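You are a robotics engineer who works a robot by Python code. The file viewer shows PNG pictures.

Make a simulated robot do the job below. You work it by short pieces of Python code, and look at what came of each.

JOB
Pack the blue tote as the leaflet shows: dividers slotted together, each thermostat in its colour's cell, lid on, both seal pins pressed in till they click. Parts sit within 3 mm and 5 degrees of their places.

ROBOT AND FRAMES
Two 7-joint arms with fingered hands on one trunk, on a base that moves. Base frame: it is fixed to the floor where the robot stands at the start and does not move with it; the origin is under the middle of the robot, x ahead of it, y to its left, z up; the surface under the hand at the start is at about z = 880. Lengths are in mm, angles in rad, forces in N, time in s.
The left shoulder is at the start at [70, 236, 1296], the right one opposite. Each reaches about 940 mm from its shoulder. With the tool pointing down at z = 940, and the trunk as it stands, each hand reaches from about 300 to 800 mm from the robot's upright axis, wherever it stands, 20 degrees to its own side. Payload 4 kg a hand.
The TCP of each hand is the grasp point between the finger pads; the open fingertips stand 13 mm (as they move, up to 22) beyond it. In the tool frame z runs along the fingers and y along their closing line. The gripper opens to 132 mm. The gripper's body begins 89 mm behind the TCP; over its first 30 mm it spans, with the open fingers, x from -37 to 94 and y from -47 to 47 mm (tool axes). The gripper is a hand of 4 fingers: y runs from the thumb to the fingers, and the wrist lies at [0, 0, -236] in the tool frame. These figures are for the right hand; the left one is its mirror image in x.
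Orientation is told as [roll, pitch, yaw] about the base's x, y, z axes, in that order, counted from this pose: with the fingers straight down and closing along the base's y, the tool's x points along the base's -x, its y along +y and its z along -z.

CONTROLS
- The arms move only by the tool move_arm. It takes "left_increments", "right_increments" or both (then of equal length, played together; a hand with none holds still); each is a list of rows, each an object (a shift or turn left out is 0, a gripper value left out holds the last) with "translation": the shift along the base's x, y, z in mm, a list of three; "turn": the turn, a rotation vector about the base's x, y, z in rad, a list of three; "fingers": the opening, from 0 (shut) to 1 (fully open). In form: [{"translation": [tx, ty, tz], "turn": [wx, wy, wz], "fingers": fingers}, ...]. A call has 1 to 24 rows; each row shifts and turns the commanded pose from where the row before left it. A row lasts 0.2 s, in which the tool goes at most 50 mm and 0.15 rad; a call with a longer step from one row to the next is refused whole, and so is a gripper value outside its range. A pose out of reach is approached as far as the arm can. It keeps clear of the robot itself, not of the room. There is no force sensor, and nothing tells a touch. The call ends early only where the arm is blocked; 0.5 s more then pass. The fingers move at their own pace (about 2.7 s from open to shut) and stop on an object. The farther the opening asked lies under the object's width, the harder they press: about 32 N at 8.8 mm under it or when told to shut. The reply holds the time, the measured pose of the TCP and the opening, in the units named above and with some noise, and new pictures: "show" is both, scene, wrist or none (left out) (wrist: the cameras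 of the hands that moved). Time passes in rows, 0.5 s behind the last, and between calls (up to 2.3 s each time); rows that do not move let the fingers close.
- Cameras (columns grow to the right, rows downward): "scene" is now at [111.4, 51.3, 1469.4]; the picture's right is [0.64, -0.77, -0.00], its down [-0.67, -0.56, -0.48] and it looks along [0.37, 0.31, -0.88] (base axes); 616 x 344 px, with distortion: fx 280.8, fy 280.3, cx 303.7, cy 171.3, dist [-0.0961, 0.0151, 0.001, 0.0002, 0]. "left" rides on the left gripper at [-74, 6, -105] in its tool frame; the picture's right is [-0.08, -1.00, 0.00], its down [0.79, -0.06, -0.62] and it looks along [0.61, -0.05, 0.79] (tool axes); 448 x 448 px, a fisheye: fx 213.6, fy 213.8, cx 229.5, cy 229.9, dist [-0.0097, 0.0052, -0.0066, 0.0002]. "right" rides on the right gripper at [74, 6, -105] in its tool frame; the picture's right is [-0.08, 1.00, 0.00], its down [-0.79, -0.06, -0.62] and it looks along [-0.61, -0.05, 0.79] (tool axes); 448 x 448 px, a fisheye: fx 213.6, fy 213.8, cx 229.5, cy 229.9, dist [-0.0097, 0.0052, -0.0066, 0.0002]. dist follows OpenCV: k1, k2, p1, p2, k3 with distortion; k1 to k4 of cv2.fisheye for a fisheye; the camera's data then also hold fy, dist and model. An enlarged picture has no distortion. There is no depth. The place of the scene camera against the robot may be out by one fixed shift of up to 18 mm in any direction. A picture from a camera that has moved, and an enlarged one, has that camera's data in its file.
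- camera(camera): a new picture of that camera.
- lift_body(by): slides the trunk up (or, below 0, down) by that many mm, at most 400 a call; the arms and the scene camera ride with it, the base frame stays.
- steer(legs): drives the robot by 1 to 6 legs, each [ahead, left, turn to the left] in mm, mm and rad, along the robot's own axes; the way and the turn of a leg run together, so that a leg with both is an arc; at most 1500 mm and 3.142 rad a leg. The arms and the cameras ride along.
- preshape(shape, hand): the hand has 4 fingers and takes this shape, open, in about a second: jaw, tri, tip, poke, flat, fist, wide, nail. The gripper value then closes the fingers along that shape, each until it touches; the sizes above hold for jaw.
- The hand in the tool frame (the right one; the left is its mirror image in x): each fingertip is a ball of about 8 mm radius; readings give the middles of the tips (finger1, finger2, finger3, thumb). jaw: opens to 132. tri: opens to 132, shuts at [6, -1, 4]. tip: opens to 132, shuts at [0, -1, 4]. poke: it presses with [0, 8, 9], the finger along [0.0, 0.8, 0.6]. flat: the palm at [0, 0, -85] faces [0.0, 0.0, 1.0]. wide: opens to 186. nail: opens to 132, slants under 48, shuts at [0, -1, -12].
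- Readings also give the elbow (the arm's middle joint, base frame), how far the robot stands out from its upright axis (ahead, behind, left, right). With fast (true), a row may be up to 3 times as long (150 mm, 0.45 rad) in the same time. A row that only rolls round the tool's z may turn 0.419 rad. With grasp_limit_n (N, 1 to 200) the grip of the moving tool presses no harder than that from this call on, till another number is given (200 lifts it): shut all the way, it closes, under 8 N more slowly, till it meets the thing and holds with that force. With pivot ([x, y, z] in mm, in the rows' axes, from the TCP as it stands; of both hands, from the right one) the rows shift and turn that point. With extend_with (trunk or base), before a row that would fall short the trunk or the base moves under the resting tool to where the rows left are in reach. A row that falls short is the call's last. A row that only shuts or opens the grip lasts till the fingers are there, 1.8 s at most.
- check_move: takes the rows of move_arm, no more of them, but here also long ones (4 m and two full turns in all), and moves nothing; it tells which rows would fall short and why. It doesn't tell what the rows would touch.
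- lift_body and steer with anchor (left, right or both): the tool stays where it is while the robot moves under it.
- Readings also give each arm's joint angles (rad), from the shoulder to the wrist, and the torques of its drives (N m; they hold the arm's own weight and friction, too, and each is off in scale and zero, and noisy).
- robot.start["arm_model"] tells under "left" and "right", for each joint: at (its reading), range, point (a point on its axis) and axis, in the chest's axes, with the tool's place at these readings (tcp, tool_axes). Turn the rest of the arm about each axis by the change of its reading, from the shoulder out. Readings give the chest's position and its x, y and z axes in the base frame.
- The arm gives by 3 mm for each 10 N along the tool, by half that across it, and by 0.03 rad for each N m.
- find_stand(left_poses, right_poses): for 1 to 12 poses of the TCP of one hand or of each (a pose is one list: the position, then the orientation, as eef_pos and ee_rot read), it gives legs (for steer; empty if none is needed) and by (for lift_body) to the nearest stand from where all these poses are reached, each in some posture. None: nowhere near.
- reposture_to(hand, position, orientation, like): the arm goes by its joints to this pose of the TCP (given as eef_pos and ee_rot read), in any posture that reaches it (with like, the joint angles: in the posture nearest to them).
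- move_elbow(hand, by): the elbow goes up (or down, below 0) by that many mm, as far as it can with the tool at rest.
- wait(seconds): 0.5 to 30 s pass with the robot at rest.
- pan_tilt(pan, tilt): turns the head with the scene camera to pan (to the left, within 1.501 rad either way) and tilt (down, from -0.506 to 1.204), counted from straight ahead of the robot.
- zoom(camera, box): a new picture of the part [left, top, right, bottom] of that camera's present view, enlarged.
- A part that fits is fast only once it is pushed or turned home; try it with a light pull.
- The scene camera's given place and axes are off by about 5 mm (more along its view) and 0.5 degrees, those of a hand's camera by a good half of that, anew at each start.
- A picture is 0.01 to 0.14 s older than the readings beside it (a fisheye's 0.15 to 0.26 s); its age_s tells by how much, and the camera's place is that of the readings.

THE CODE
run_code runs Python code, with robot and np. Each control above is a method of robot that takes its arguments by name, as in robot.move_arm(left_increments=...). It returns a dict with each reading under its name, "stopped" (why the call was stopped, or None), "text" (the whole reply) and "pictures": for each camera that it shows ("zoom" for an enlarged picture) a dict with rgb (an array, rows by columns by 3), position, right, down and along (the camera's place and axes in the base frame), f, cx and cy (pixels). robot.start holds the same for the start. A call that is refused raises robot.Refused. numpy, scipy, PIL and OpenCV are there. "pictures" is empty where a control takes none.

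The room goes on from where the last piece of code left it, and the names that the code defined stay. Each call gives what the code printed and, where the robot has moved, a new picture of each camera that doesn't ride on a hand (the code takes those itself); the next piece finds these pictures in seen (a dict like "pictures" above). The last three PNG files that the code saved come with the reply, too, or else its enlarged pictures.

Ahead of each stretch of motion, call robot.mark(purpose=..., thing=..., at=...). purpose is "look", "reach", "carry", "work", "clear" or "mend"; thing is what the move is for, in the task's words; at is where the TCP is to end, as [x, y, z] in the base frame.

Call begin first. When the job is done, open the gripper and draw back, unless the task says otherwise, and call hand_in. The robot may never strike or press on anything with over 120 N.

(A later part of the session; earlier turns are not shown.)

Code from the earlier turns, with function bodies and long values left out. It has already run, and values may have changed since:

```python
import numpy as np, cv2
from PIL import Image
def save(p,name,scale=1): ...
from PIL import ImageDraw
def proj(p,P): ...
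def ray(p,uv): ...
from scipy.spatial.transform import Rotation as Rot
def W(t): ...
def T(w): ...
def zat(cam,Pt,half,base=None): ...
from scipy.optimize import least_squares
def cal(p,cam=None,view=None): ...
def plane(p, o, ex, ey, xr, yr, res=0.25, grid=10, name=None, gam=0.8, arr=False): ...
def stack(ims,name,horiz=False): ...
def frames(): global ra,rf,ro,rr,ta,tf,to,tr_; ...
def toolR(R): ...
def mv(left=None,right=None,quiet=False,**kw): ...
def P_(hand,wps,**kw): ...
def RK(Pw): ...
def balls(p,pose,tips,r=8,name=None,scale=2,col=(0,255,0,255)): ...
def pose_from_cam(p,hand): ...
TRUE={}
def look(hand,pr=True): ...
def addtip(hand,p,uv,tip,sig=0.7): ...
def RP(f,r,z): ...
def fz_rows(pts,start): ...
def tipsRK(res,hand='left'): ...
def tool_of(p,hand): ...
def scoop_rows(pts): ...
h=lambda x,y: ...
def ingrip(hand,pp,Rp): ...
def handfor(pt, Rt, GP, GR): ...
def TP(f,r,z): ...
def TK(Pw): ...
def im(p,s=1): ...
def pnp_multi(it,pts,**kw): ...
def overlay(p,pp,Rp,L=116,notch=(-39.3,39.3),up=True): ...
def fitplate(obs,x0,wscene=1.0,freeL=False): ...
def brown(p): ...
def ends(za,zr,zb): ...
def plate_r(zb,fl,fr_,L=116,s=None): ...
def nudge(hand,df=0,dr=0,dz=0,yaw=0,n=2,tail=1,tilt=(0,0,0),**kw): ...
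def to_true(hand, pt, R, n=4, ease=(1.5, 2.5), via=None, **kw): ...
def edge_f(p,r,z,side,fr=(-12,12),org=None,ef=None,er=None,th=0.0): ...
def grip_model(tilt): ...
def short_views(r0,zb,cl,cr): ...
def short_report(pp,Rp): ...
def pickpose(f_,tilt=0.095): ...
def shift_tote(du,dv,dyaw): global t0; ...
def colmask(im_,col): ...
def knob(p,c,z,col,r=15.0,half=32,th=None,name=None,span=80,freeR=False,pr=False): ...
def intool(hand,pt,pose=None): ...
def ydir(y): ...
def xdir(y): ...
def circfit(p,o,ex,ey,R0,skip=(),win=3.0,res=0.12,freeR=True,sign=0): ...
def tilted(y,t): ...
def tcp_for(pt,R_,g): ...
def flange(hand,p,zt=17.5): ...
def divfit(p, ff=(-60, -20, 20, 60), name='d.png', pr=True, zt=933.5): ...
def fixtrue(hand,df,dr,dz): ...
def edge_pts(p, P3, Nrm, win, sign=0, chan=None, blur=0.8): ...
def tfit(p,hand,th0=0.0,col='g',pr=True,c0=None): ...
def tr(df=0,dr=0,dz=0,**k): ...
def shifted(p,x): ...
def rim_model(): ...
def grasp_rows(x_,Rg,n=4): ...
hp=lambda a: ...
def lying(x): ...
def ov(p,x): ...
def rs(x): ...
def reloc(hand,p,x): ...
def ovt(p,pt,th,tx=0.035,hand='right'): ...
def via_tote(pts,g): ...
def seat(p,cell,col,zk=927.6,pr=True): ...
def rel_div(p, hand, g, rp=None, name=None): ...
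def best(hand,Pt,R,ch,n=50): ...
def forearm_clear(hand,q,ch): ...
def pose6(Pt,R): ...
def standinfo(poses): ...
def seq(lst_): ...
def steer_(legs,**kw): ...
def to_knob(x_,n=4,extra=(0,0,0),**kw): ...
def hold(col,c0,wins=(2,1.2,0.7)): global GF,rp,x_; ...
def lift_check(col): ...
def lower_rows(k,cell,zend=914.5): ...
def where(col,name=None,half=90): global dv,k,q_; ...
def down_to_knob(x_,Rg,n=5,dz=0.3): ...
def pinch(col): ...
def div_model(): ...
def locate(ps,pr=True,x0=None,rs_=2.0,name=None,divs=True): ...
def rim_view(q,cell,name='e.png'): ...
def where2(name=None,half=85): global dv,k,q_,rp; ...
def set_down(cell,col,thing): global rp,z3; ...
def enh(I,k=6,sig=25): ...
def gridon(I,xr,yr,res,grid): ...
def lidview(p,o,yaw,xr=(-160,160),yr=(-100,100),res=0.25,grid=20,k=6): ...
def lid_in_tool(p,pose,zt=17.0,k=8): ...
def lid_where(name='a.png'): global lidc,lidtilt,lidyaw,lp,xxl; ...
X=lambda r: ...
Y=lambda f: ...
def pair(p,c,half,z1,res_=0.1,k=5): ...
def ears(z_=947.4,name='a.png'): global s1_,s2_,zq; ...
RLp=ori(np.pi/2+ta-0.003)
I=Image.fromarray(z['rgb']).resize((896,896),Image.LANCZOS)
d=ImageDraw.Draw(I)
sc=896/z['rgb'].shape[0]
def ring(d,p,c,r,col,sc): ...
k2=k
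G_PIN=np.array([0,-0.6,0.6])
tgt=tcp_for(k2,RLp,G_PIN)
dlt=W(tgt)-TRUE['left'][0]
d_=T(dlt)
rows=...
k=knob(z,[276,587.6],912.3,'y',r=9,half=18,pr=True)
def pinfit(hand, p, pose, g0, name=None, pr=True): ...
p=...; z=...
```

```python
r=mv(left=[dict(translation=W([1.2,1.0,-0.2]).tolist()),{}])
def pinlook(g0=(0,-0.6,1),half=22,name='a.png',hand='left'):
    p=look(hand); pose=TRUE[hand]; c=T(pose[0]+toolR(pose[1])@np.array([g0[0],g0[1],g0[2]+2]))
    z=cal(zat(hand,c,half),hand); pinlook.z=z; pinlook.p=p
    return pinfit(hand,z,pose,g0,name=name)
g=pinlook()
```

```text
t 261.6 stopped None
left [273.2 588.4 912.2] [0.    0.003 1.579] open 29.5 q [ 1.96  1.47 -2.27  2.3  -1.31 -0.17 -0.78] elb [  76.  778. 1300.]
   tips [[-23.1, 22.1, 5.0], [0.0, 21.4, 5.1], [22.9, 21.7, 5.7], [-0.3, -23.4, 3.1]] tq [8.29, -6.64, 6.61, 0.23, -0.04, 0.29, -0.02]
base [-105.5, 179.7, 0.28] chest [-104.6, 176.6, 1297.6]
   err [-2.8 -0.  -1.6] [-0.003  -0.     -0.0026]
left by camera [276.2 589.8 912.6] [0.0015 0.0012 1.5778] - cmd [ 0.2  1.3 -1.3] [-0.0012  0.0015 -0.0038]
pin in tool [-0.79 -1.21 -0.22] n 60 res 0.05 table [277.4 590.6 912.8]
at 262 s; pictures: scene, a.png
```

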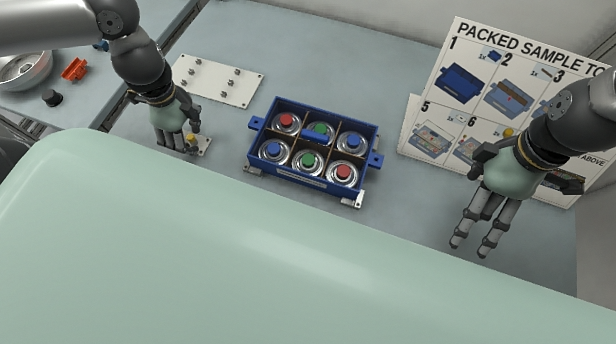

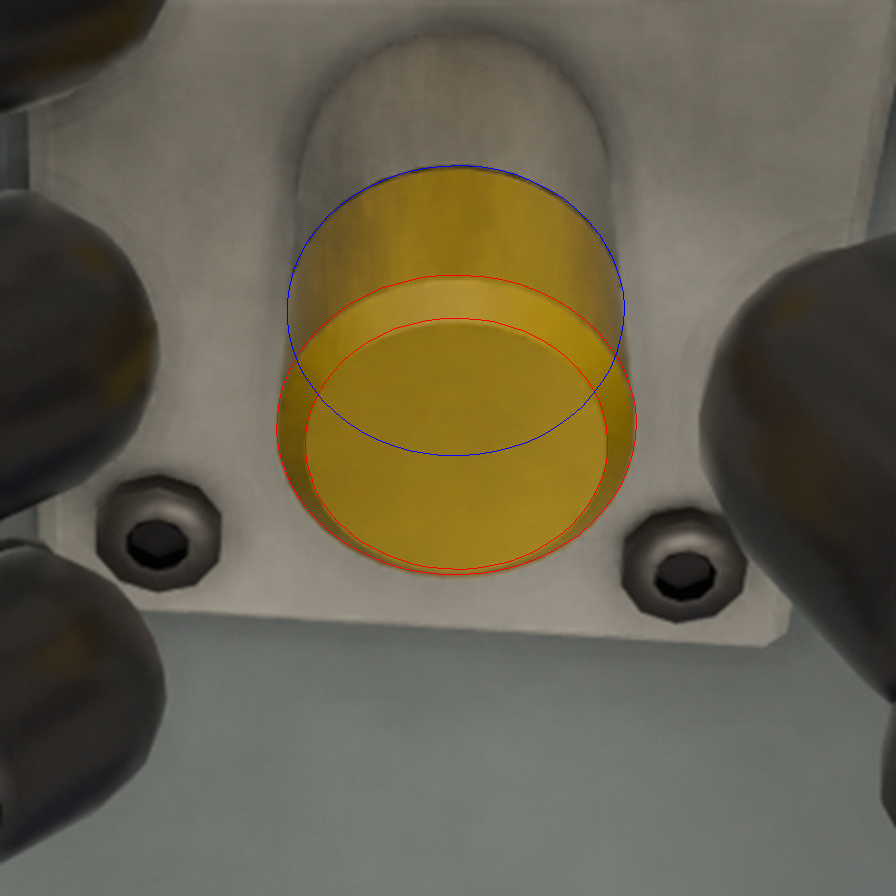

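```python
r=mv(left=[dict(fingers=10/132)]+[{}]*3,grasp_limit_n=10)
g=pinlook()
```

```text
t 263.4 stopped None
left [273.2 588.4 912.4] [0.    0.003 1.579] open 14.7 q [ 1.96  1.47 -2.27  2.3  -1.32 -0.17 -0.78] elb [  76.  778. 1300.]
   tips [[-23.0, 11.0, 4.2], [-0.1, 16.7, 6.3], [23.5, 8.4, 2.3], [-0.2, -14.0, 1.9]] tq [8.23, -5.91, 6.65, 0.57, -0.18, 0.22, 0.06]
base [-105.5, 179.7, 0.28] chest [-104.5, 176.6, 1297.6]
   err [-2.8 -0.  -1.4] [-0.003  -0.     -0.0026]
left by camera [276.2 589.6 912.7] [0.0018 0.001  1.5776] - cmd [ 0.2  1.2 -1.2] [-0.001   0.0017 -0.004 ]
pin in tool [6.4  1.43 7.77] n 60 res 0.031 table [274.8 583.2 904.9]
at 263 s; pictures: scene, a.png
```

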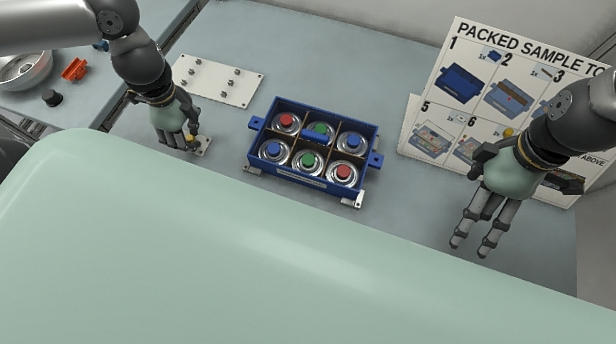

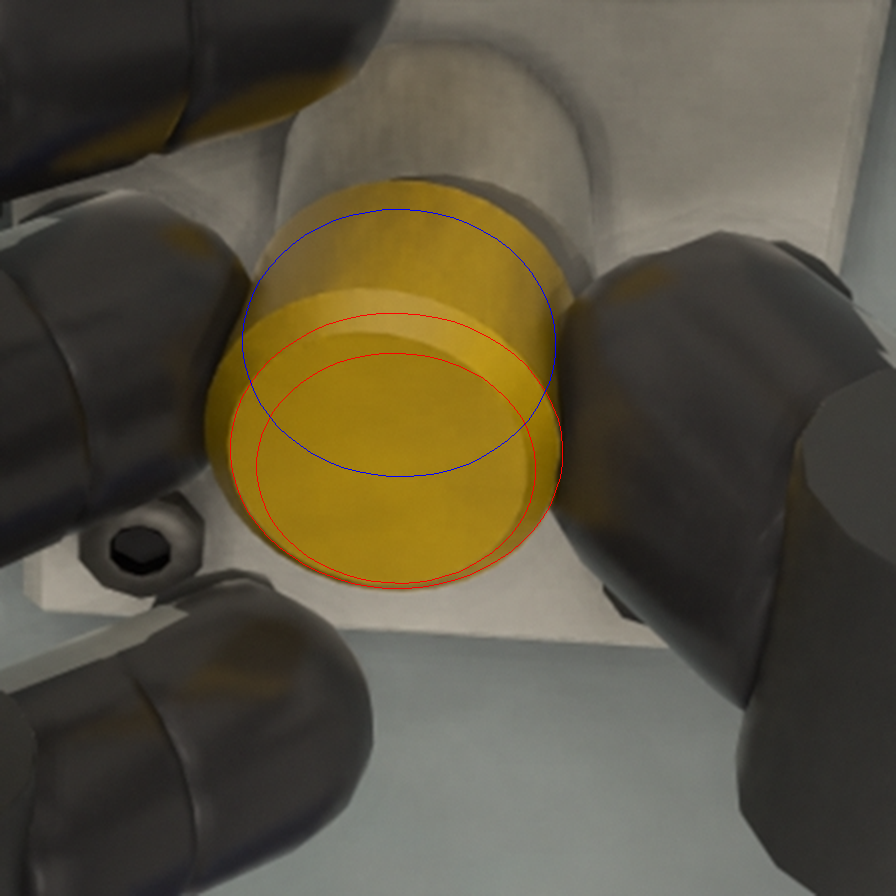

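```python
def pin_axes(x):
    Rm=Rot.from_rotvec([x[3],x[4],0]).as_matrix(); return x[:3],Rm
def pin_draw(p,pose,x,name,shank=True,gam=0.8):
    pos,R_=pose; M=toolR(R_); c,Rm=pin_axes(np.array(x,float))
    I=Image.fromarray(np.clip(255*(p['rgb']/255.)**gam,0,255).astype(np.uint8)); sc=896/p['rgb'].shape[0]; I=I.resize((int(I.width*sc),896),Image.LANCZOS); d=ImageDraw.Draw(I); th=np.linspace(0,2*np.pi,60)
    for dz,r,col in ((0,9,(255,0,0)),(-1.5,7.5,(255,0,0)),(11,9,(0,0,255)))+(((27,3,(0,255,0)),) if shank else ()):
        uv=(proj(p,pos+(c+np.c_[r*np.cos(th),r*np.sin(th),0*th+dz]@Rm.T)@M.T)+0.5)*sc; d.line([tuple(q) for q in uv],fill=col)
    I.save(name); return I
def pinfit5(p,pose,x0,name='a.png',pr=True,wins=(2.0,1.0,0.5,0.4)):
    pos,R_=pose; M=toolR(R_); g=p['rgb'].astype(np.float32)
    Y=cv2.GaussianBlur(g[...,0]+g[...,1]-2*g[...,2],(0,0),1.2); L=cv2.GaussianBlur(g.sum(2),(0,0),1.5)
    cam_t=M.T@(p['position']-pos); x=np.array(x0,float)
    for win in wins:
        c,Rm=pin_axes(x); cl=Rm.T@(cam_t-c); a0=np.arctan2(-cl[1],-cl[0]); obs=[]
        for dz,r,rng,kind in ((0,9,(-80,80),'sil'),(11,9,(125,235),'sil'),(0,9,(115,245),'in'),(-1.5,7.5,(100,260),'in')):
            w_=win if kind=='sil' else min(win,0.9)
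            for a in a0+np.radians(np.linspace(*rng,40)):
                rs=np.arange(r-w_,r+w_,0.03); P=c+np.c_[rs*np.cos(a),rs*np.sin(a),0*rs+dz]@Rm.T
                uv=proj(p,pos+P@M.T).astype(np.float32); f_=lambda A:cv2.remap(A,uv[None,:,0],uv[None,:,1],cv2.INTER_LINEAR)[0]
                v=f_(Y)
                if kind=='sil':
                    if v[0]-v[-1]<50: continue
                    k_=np.argmax(-np.gradient(v))
                else:
                    if v.min()<80: continue
                    dv=np.abs(np.gradient(cv2.GaussianBlur(f_(L)[None],(0,0),2)[0])); k_=np.argmax(dv)
                    if dv[k_]<1.0 or k_ in (0,len(dv)-1): continue
                obs.append((dz,r,*(M.T@ray(p,uv[k_]))))
        O=np.array(obs)
        def rs_(y):
            c,Rm=pin_axes(y); o=Rm.T@(cam_t-c); D=O[:,2:]@Rm; X=o+D*((O[:,0]-o[2])/D[:,2])[:,None]; return np.linalg.norm(X[:,:2],axis=1)-O[:,1]
        s=least_squares(rs_,x,loss='cauchy',f_scale=0.1*max(1,win*2)); x=s.x
    c,Rm=pin_axes(x)
    if pr: print('pin',c.round(2),'axis',Rm[:,2].round(3),'tilt deg',np.degrees(x[3:]).round(1),'n',len(O),'res',np.median(np.abs(s.fun)).round(3),'tip',(c+27*Rm[:,2]).round(1))
    if name: pin_draw(p,pose,x,name)
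    return x
x5=pinfit5(pinlook.z,TRUE['left'],[-0.8,2.0,-0.3,0.17,0])
```

```text
pin [ 0.29  2.49 -0.26] axis [-0.007 -0.132  0.991] tilt deg [ 7.6 -0.4] n 150 res 0.023 tip [ 0.1 -1.1 26.5]
at 263 s; pictures: a.png
```

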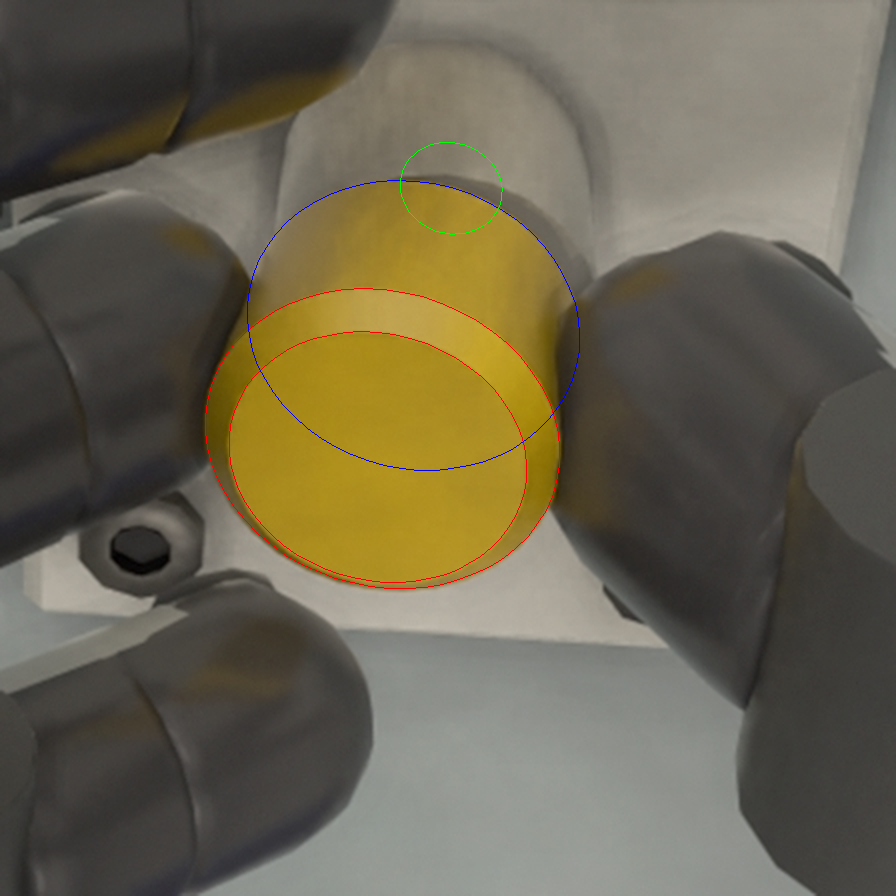

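```python
robot.mark(purpose='carry',thing='first seal pin',at=W(TP(0,135,962)).round(0).tolist())
r=mv(left=[tr(dz=4),tr(dz=7),tr(dz=9),tr(dz=9),tr(dz=5),{}])
def pinlook5(x0,name='a.png',half=24,hand='left'):
    p=look(hand); pose=TRUE[hand]; c=T(pose[0]+toolR(pose[1])@np.array([x0[0],x0[1],x0[2]+6]))
    z=cal(zat(hand,c,half),hand); pinlook.z=z; pinlook.p=p
    return pinfit5(z,pose,x0,name=name)
x5=pinlook5(x5)
```

```text
t 264.7 stopped None
left [275.  589.5 946.2] [-0.002  0.003  1.579] open 15.0 q [ 2.03  1.5  -2.19  2.34 -1.43 -0.09 -0.74] elb [  69.  776. 1307.]
   tips [[-23.5, 9.8, 3.1], [0.2, 16.7, 5.0], [23.5, 8.4, 2.3], [-0.2, -14.0, 1.9]] tq [7.74, -7.1, 6.46, -0.06, -0.13, 0.28, 0.11]
base [-105.5, 179.7, 0.28] chest [-104.6, 176.6, 1297.6]
   err [-1.   1.  -1.6] [-0.003  -0.002  -0.0026]
left by camera [275.5 588.  948.5] [0.0012 0.003  1.5778] - cmd [-0.5 -0.4  0.7] [-0.003   0.0012 -0.0038]
pin [ 0.33  2.34 -0.05] axis [-0.004 -0.13   0.991] tilt deg [ 7.5 -0.3] n 142 res 0.022 tip [ 0.2 -1.2 26.7]
at 265 s; pictures: scene, a.png
```

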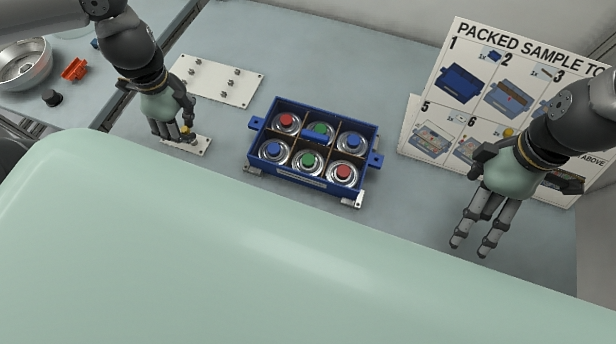

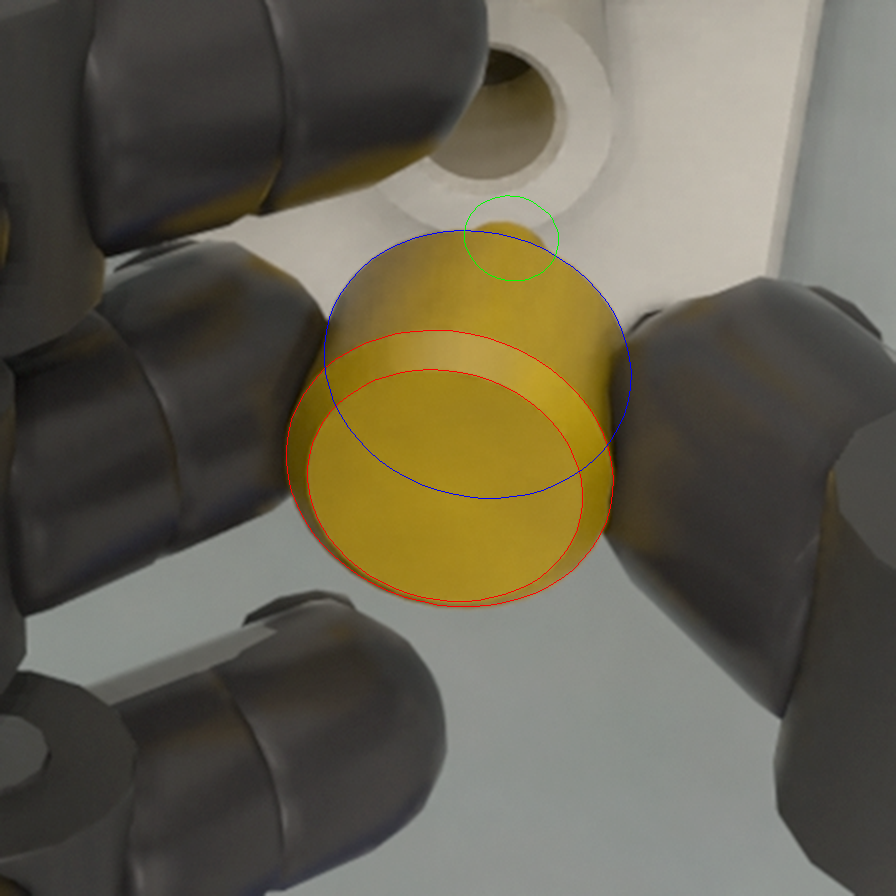

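```python
c_=T(TRUE['left'][0]+toolR(TRUE['left'][1])@np.array([0,0,12.]))
zs=cal(zat('scene',c_,35),'scene',view='nowscene'); save(zs,'s.png',2)
pr_=look('right'); save(pr_,'r.png',2)
zr=cal(zat('right',c_,60),'right'); save(zr,'zr.png',2)
print(proj(pr_,W(c_)))
```

```text
right by camera [ 307.9   10.4 1014.3] [0.0035 0.0019 1.5749] - cmd [2.  0.4 2.4] [-0.0019  0.0035  0.0041]
[[256.22553441 364.20017122]]
at 265 s; pictures: s.png, r.png, zr.png
```

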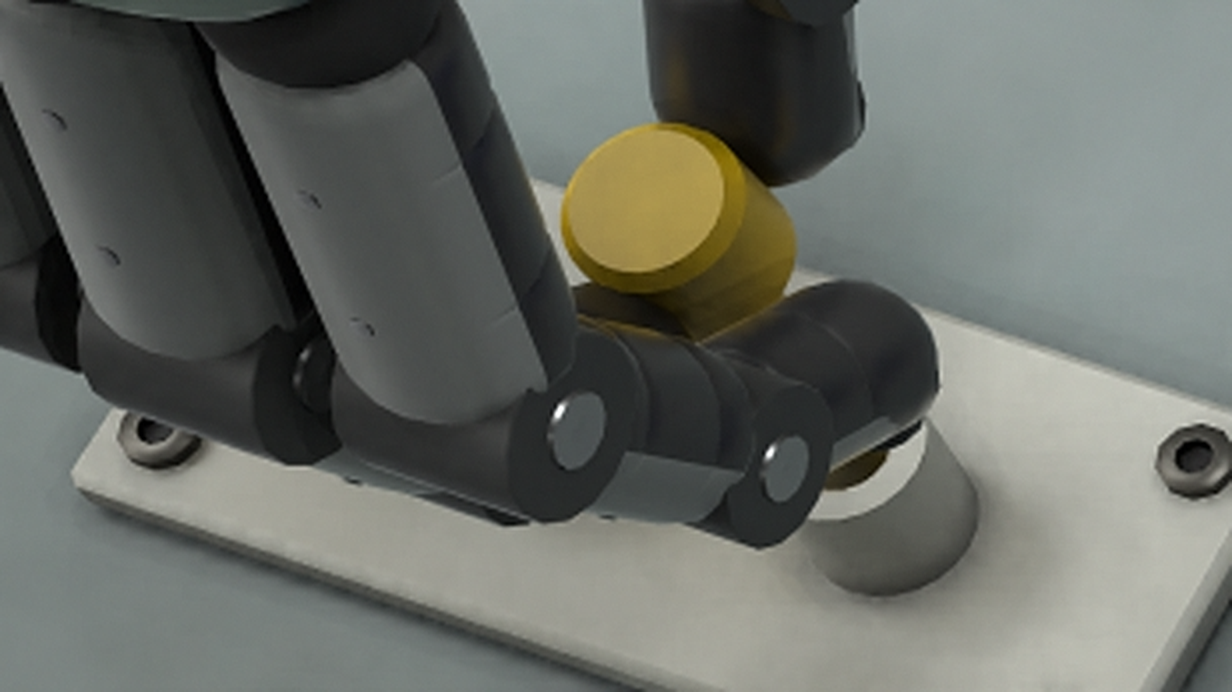

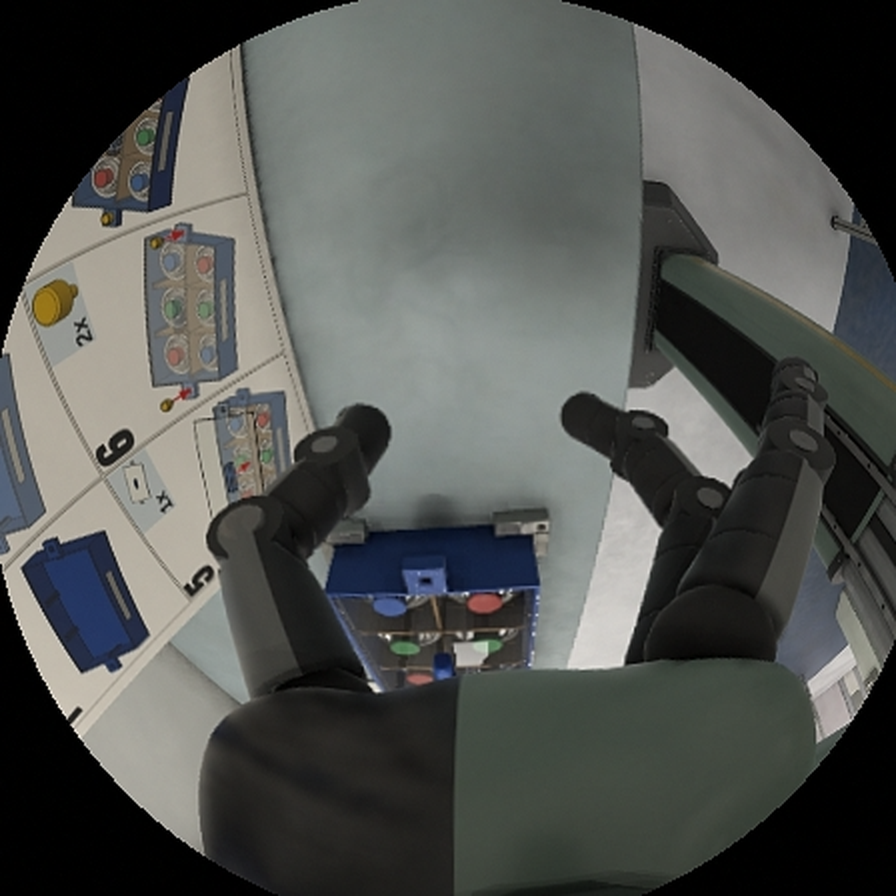

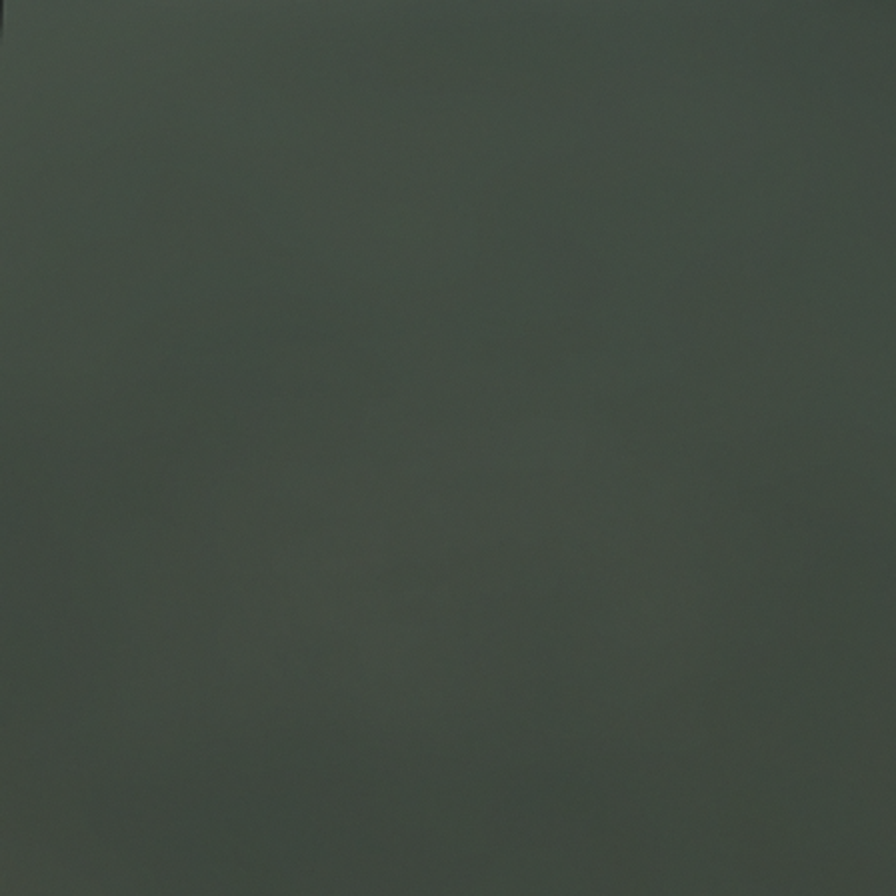

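```python
def upright(R_,ax):
    a=toolR(R_)@np.array(ax); a/=np.linalg.norm(a); t=np.array([0,0,-1.]); v=np.cross(a,t); s=np.linalg.norm(v)
    return Rot.from_rotvec(v/s*np.arcsin(s))*R_
c5,R5=pin_axes(x5); RLq=upright(RLp,R5[:,2]); tipg=c5+24*R5[:,2]
print((toolR(RLq)@R5[:,2]).round(3), T(toolR(RLq)[:,2]).round(3))
hov=tcp_for(TP(0,135,947.7+16),RLq,tipg); print(hov.round(1))
wps=[([300,545,985],RLp),([335,440,1008],RLq),([hov[0],240,1008],RLq),(hov,RLq)]
rows=P_('left',wps,blend=40,vmax=42); print(len(rows)); print(robot.check_move(left_increments=rows)['text'][:600])
```

```text
[-0. -0. -1.] [-0.13  -0.006 -0.991]
[353.1 179.3 987.3]
12
every row is in reach
left fingertips at the last pose, as now bent (base frame): [[272.0, 289.0, 984.0], [272.0, 265.0, 983.0], [286.0, 245.0, 984.0], [302.0, 274.0, 982.0]]
at 265 s; pictures: scene
```

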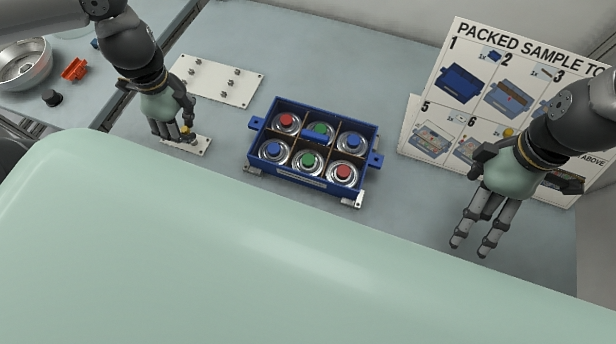

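```python
rows=P_('left',wps,blend=40,vmax=38)+[{}]
r=mv(left=rows)
x5=pinlook5(x5,half=40)
pr_=look('right'); zr=cal(zat('right',TP(0,135,965),40),'right'); save(zr,'zr.png',2)
save(pinlook.p,'l.png',2)
```

```text
t 268.7 stopped None
left [352.8 180.4 986.3] [0.133 0.006 1.583] open 13.6 q [ 1.86  0.14 -1.9   1.87 -1.19  0.32  0.16] elb [ 349.  454. 1387.]
   tips [[-23.5, 9.8, 3.1], [-0.3, 15.4, 4.6], [23.5, 8.4, 2.3], [-0.2, -15.1, 3.6]] tq [18.03, 0.61, 7.47, -2.32, 0.07, 0.32, -0.01]
base [-105.5, 179.7, 0.28] chest [-100.6, 175.6, 1298.2]
   err [-0.3  1.1 -1. ] [-0.0016  0.0026  0.0011]
left by camera [353.1 178.9 986.8] [0.1327 0.0059 1.5826] - cmd [ 0.  -0.4 -0.5] [-0.0015  0.0022  0.0007]
pin [0.56 0.71 0.87] axis [-0.013 -0.047  0.999] tilt deg [ 2.7 -0.7] n 134 res 0.054 tip [ 0.2 -0.6 27.8]
right by camera [ 309.     9.6 1014.5] [ 0.0032 -0.0003  1.5745] - cmd [ 3.  -0.4  2.6] [0.0003 0.0032 0.0037]
at 269 s; pictures: scene, a.png, zr.png, l.png
```

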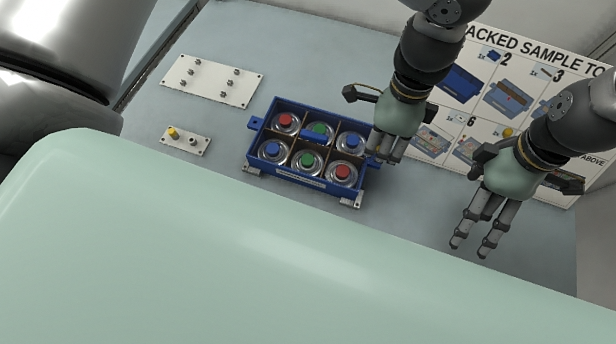

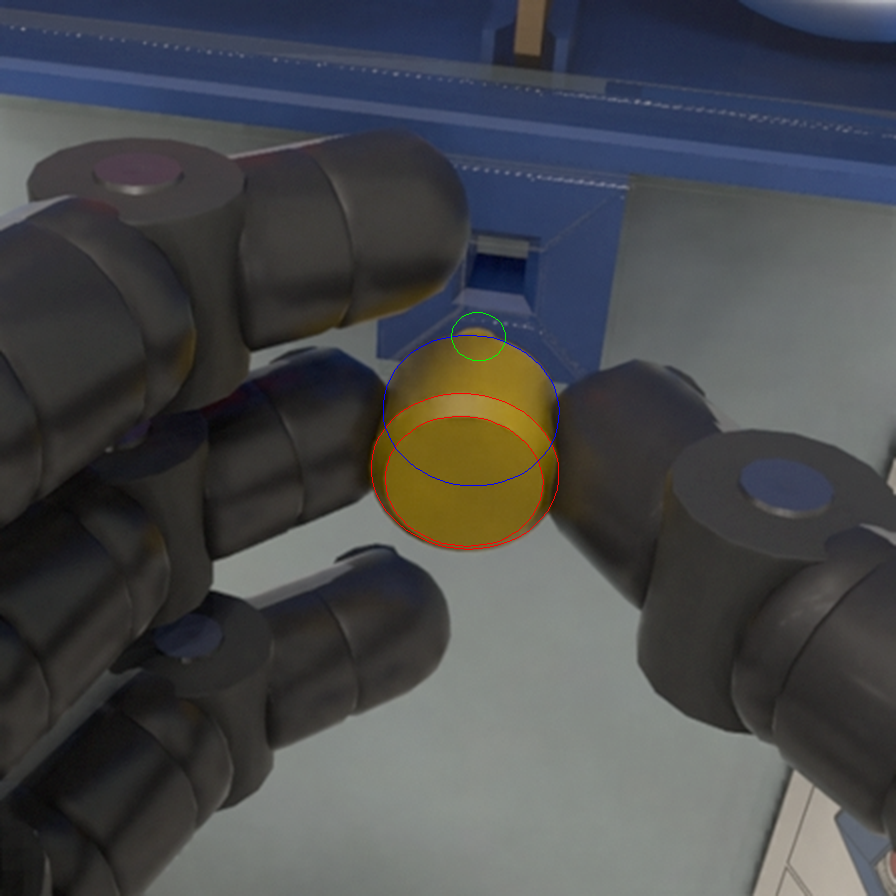

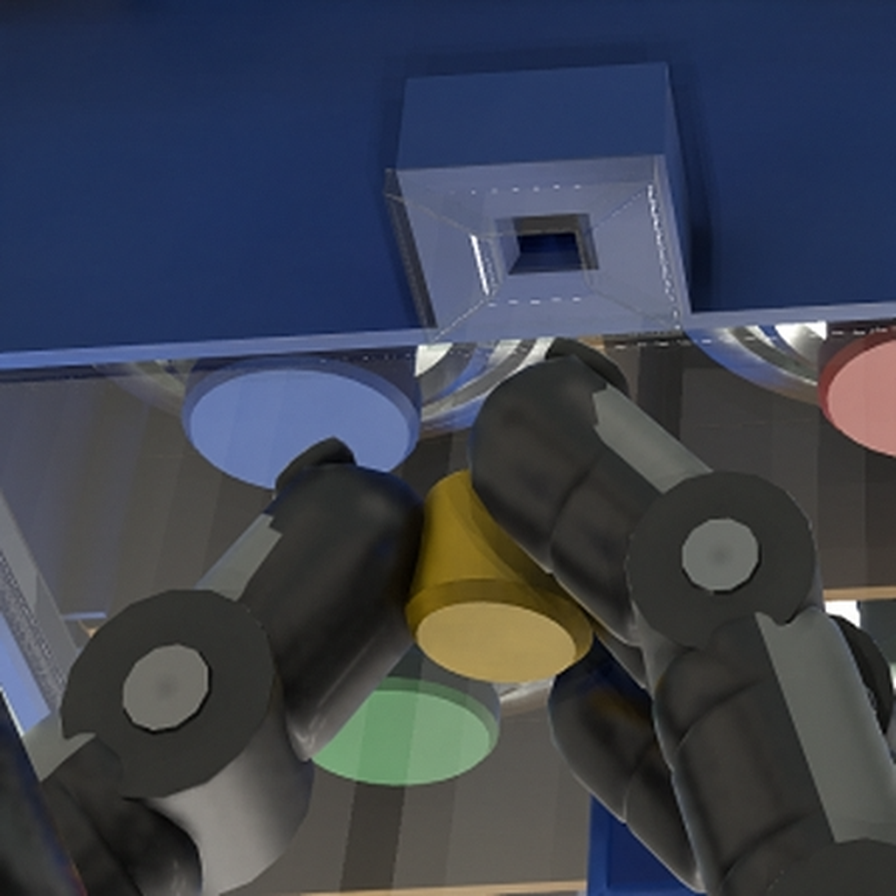

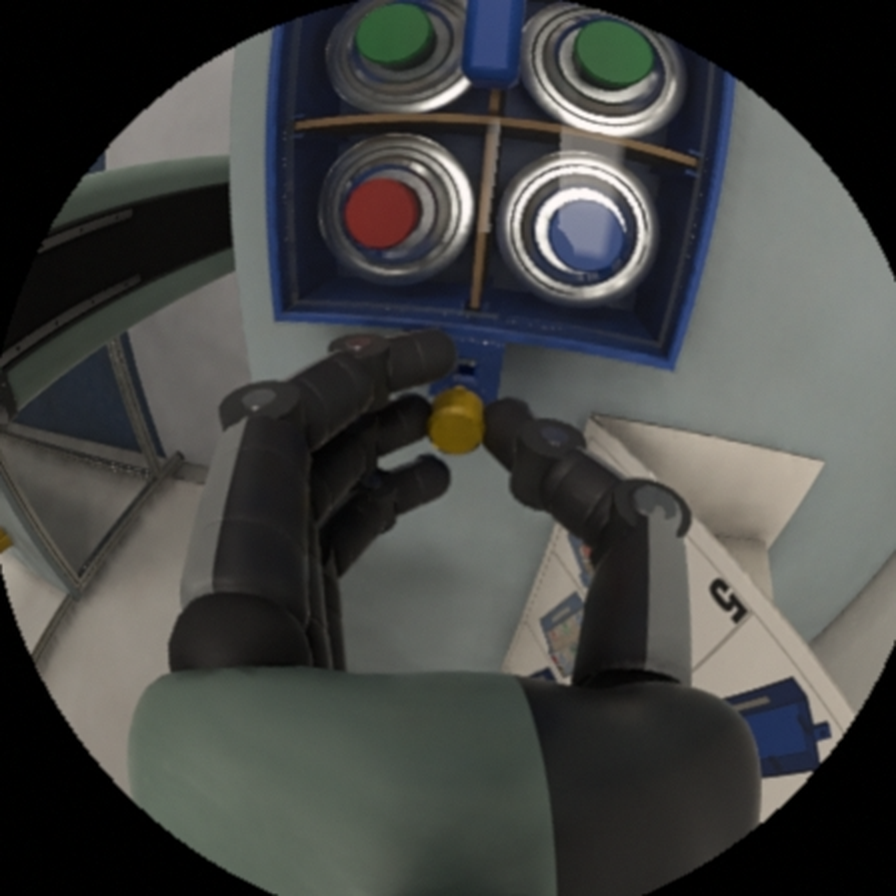

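```python
x5=pinlook5(x5,half=22,name='b.png')
zl=cal(zat('left',TP(0,85,946),90),'left'); xl=locate([zl],name='c.png'); 
pose_raw=TRUE['left']; reloc('left',zl,xl)
ze=shifted(cal(zat('left',TP(0,135,946),24),'left'),xl)
stack([gridon(enh(plane(ze,TP(0,135,z_),tr_,tf,(-18,18),(-18,18),0.06,grid=0,gam=1),4,30),(-18,18),(-18,18),0.06,5) for z_ in (947.7,944.7)],'a.png',horiz=True)
c5,R5=pin_axes(x5); 
for dz in (0,11,24): print(dz,TK(TRUE['left'][0]+toolR(TRUE['left'][1])@(c5+dz*R5[:,2])).round(2))
```

```text
left by camera [353.1 178.9 986.8] [0.1327 0.0059 1.5826] - cmd [ 0.  -0.4 -0.5] [-0.0015  0.0022  0.0007]
pin [0.33 0.69 0.39] axis [-0.012 -0.047  0.999] tilt deg [ 2.7 -0.7] n 139 res 0.024 tip [-0.  -0.6 27.4]
located: shift [ 0.4  -0.31  1.3 ] mrad [-0.3 -0.7  0.2] n 163 med 0.25
tcp in tote [  2.8 135.5 988.1] true-cmd [ 0.5 -0.8  0.8]
0 [  2.1 135.8 987.8]
11 [  1.1 135.7 976.9]
24 [  0.  135.6 963.9]
at 269 s; pictures: b.png, c.png, a.png
```

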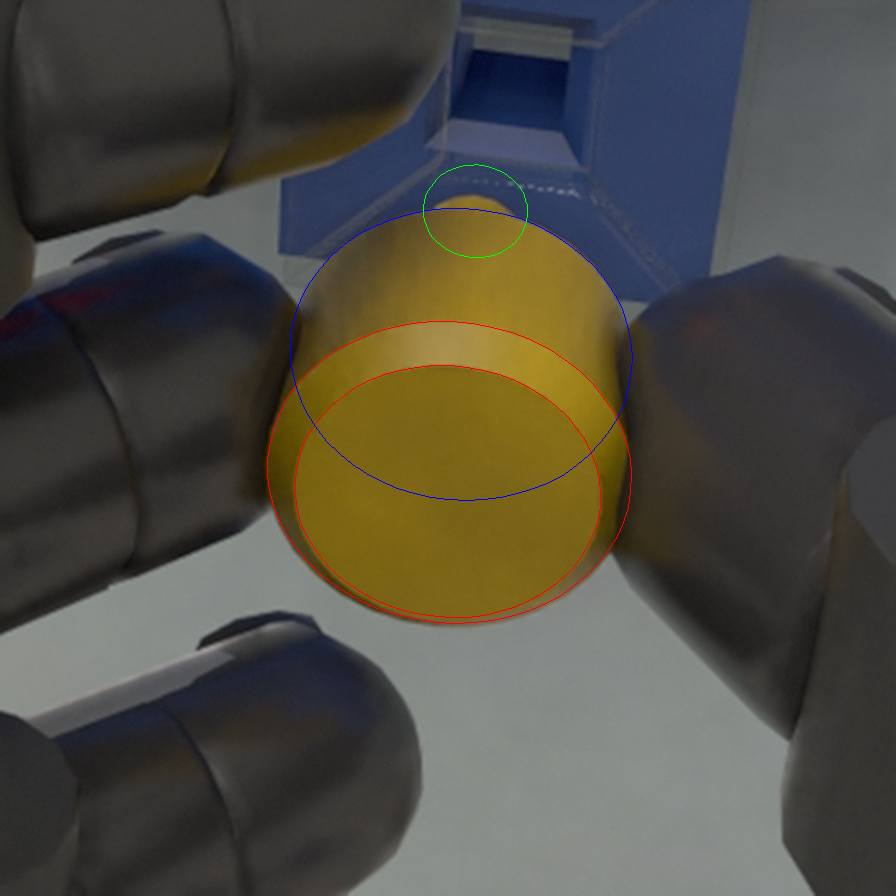

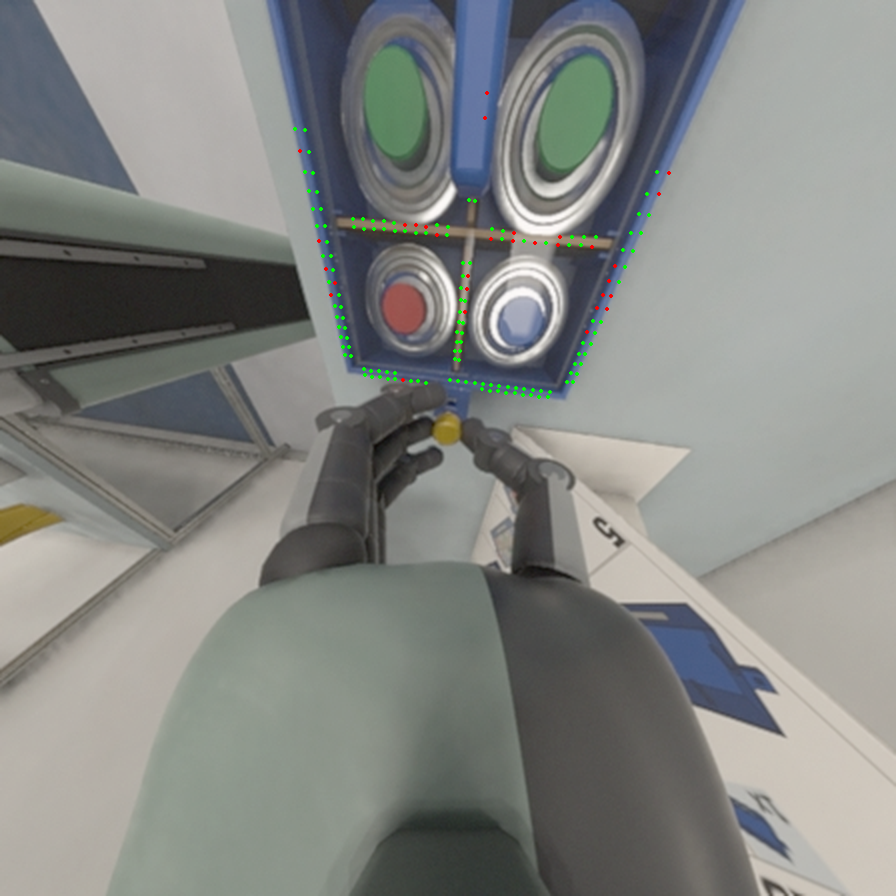

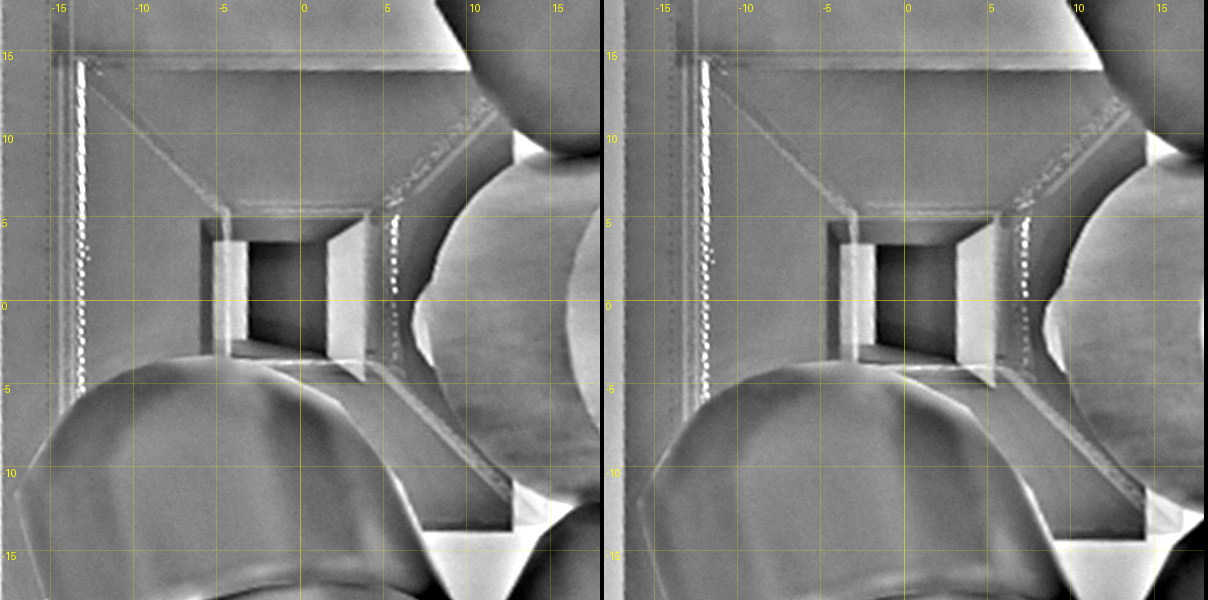

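```python
c5,R5=pin_axes(x5); RLq=upright(TRUE['left'][1],R5[:,2]); tipg=c5+24*R5[:,2]
tgt=tcp_for(TP(0.2,135.4,951.5),RLq,tipg); print(tgt.round(1))
rows=to_true('left',tgt,RLq,n=3,ease=(1.2,2.0))+[{}]
r=mv(left=rows)
def pin_state(r0,half=22):
    global x5,xl,zl,ze
    x5=pinlook5(x5,half=half,name='b.png')
    zl=cal(zat('left',TP(0,r0-50*(1 if r0>0 else -0.4),946),90),'left'); xl=locate([zl],name='c.png'); reloc('left',zl,xl)
    ze=shifted(cal(zat('left',TP(0,r0,946),24),'left'),xl)
    stack([gridon(enh(plane(ze,TP(0,r0,z_),tr_,tf,(-18,18),(-18,18),0.06,grid=0,gam=1),4,30),(-18,18),(-18,18),0.06,5) for z_ in (947.7,944.7)],'a.png',horiz=True)
    c5,R5=pin_axes(x5)
    for dz in (0,11,24): print(dz,TK(TRUE['left'][0]+toolR(TRUE['left'][1])@(c5+dz*R5[:,2])).round(2))
pin_state(135)
pr_=look('right'); zr=cal(zat('right',TP(0,135,958),30),'right'); save(zr,'zr.png',2)
```

```text
[351.7 178.9 975.9]
t 269.6 stopped None
left [349.9 180.6 973.9] [0.049 0.006 1.583] open 13.5 q [ 1.87  0.13 -1.92  1.94 -1.16  0.21  0.23] elb [ 352.  451. 1391.]
   tips [[-23.5, 9.8, 3.1], [-0.3, 15.4, 4.6], [22.7, 8.4, 3.4], [-0.2, -15.1, 3.6]] tq [17.9, 0.19, 7.0, -2.37, -0.2, 0.23, 0.12]
base [-105.5, 179.7, 0.28] chest [-100.6, 175.4, 1298.5]
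   err [-1.3  0.9 -1.2] [0.0046 0.0033 0.0017]
left by camera [350.9 180.9 973.7] [0.0506 0.0097 1.5825] - cmd [-0.3  1.2 -1.4] [0.0009 0.0049 0.0012]
pin [0.31 0.48 0.4 ] axis [-0.014 -0.032  0.999] tilt deg [ 1.8 -0.8] n 141 res 0.028 tip [-0.1 -0.4 27.4]
located: shift [ 0.64 -0.82  1.78] mrad [-0.5 -0.5  0.3] n 148 med 0.25
tcp in tote [  0.9 134.  975.5] true-cmd [0.4 0.3 0.4]
0 [  0.4 134.3 975.1]
11 [  0.2 134.3 964.1]
24 [ -0.1 134.2 951.1]
right by camera [ 309.     9.5 1014.4] [ 0.0034 -0.0004  1.5745] - cmd [ 3.1 -0.5  2.5] [0.0004 0.0034 0.0037]
at 270 s; pictures: scene, c.png, a.png, zr.png
```

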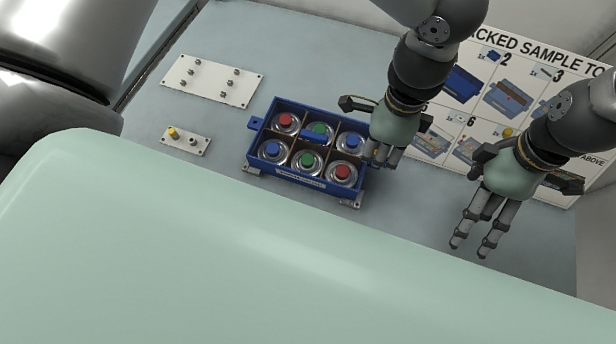

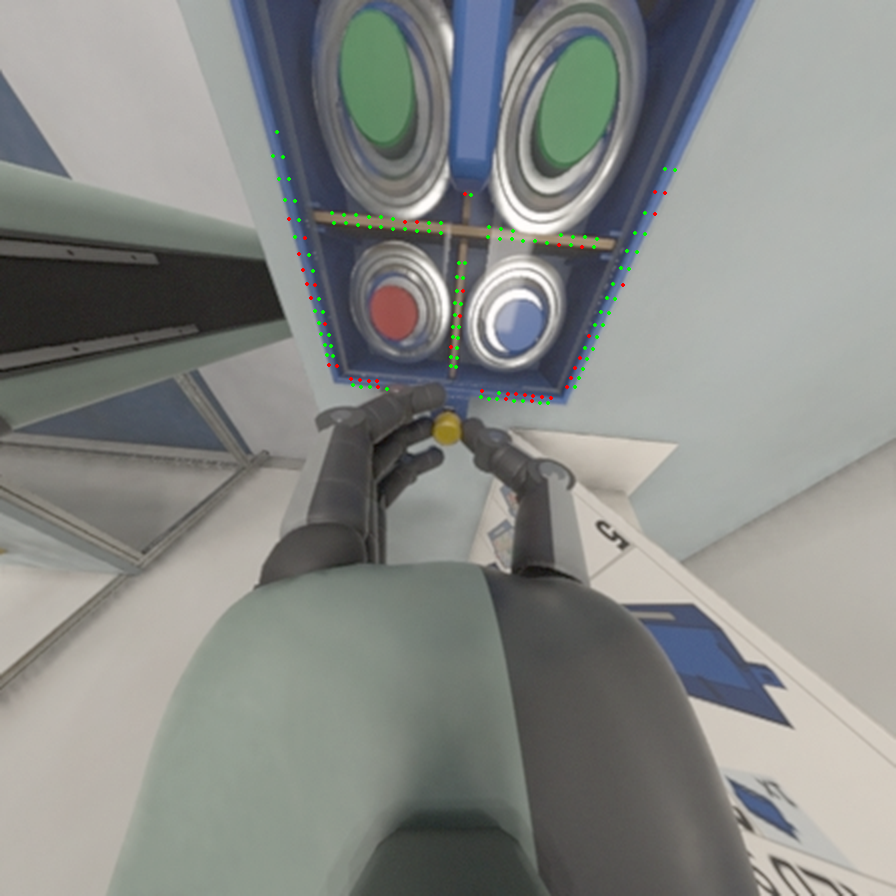

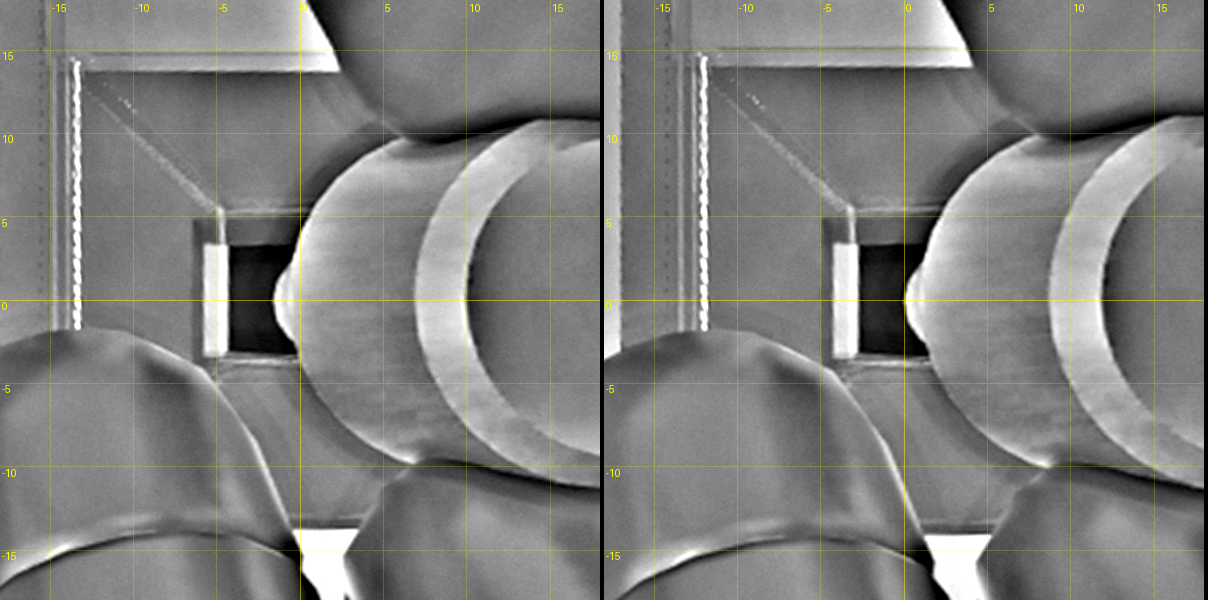

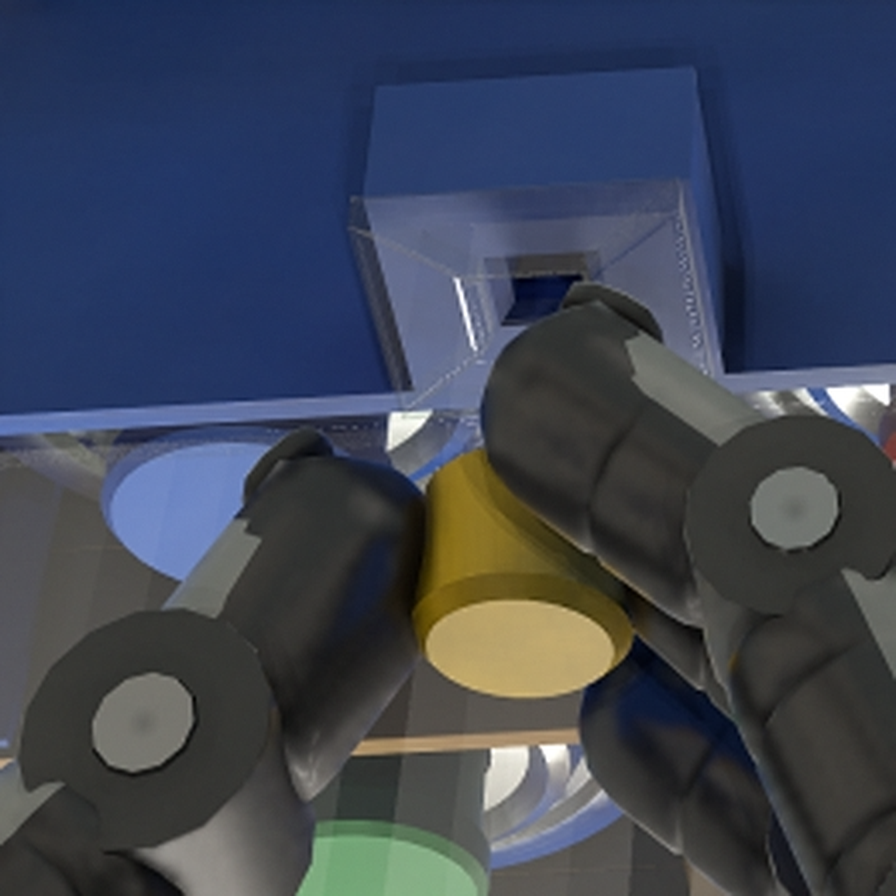

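```python
r=mv(left=[tr(0.6,1.0,-1.0),tr(0,0,-3.5),tr(0,0,-3.5),{}])
pin_state(135)
pr_=look('right'); zr=cal(zat('right',TP(0,135,955),30),'right'); save(zr,'zr.png',2)
Image.open('b.png').save('b.png')
```

```text
t 270.5 stopped None
left [351.4 178.3 967.3] [0.05  0.011 1.582] open 13.7 q [ 1.85  0.13 -1.93  1.92 -1.15  0.2   0.22] elb [ 352.  451. 1387.]
   tips [[-23.5, 9.8, 3.1], [-0.3, 15.4, 3.7], [22.7, 8.4, 3.4], [-0.2, -15.1, 3.6]] tq [17.17, -0.12, 6.46, -2.73, 0.0, -0.21, 0.07]
base [-105.5, 179.7, 0.28] chest [-102.1, 175.3, 1299.1]
   err [-0.5 -0.4  0.2] [-0.0005  0.0043  0.0007]
left by camera [352.5 178.3 969.4] [0.0517 0.0112 1.5832] - cmd [ 0.6 -0.4  2.3] [-0.0006  0.0059  0.0019]
pin [ 0.24  0.16 -0.31] axis [-0.051  0.004  0.999] tilt deg [-0.3 -2.9] n 138 res 0.023 tip [-1.1  0.3 26.7]
located: shift [-0.04  0.28  0.36] mrad [-0.2 -0.6 -0.2] n 145 med 0.24
tcp in tote [  1.7 135.5 969.7] true-cmd [ 0.6 -0.2  2.7]
0 [  1.5 135.7 970.1]
11 [  0.9 135.3 959.1]
24 [  0.2 134.7 946.1]
right by camera [ 308.6    9.7 1014.7] [ 0.0027 -0.0002  1.5746] - cmd [ 2.7 -0.3  2.8] [0.0002 0.0027 0.0038]
at 271 s; pictures: scene, a.png, zr.png, b.png
```

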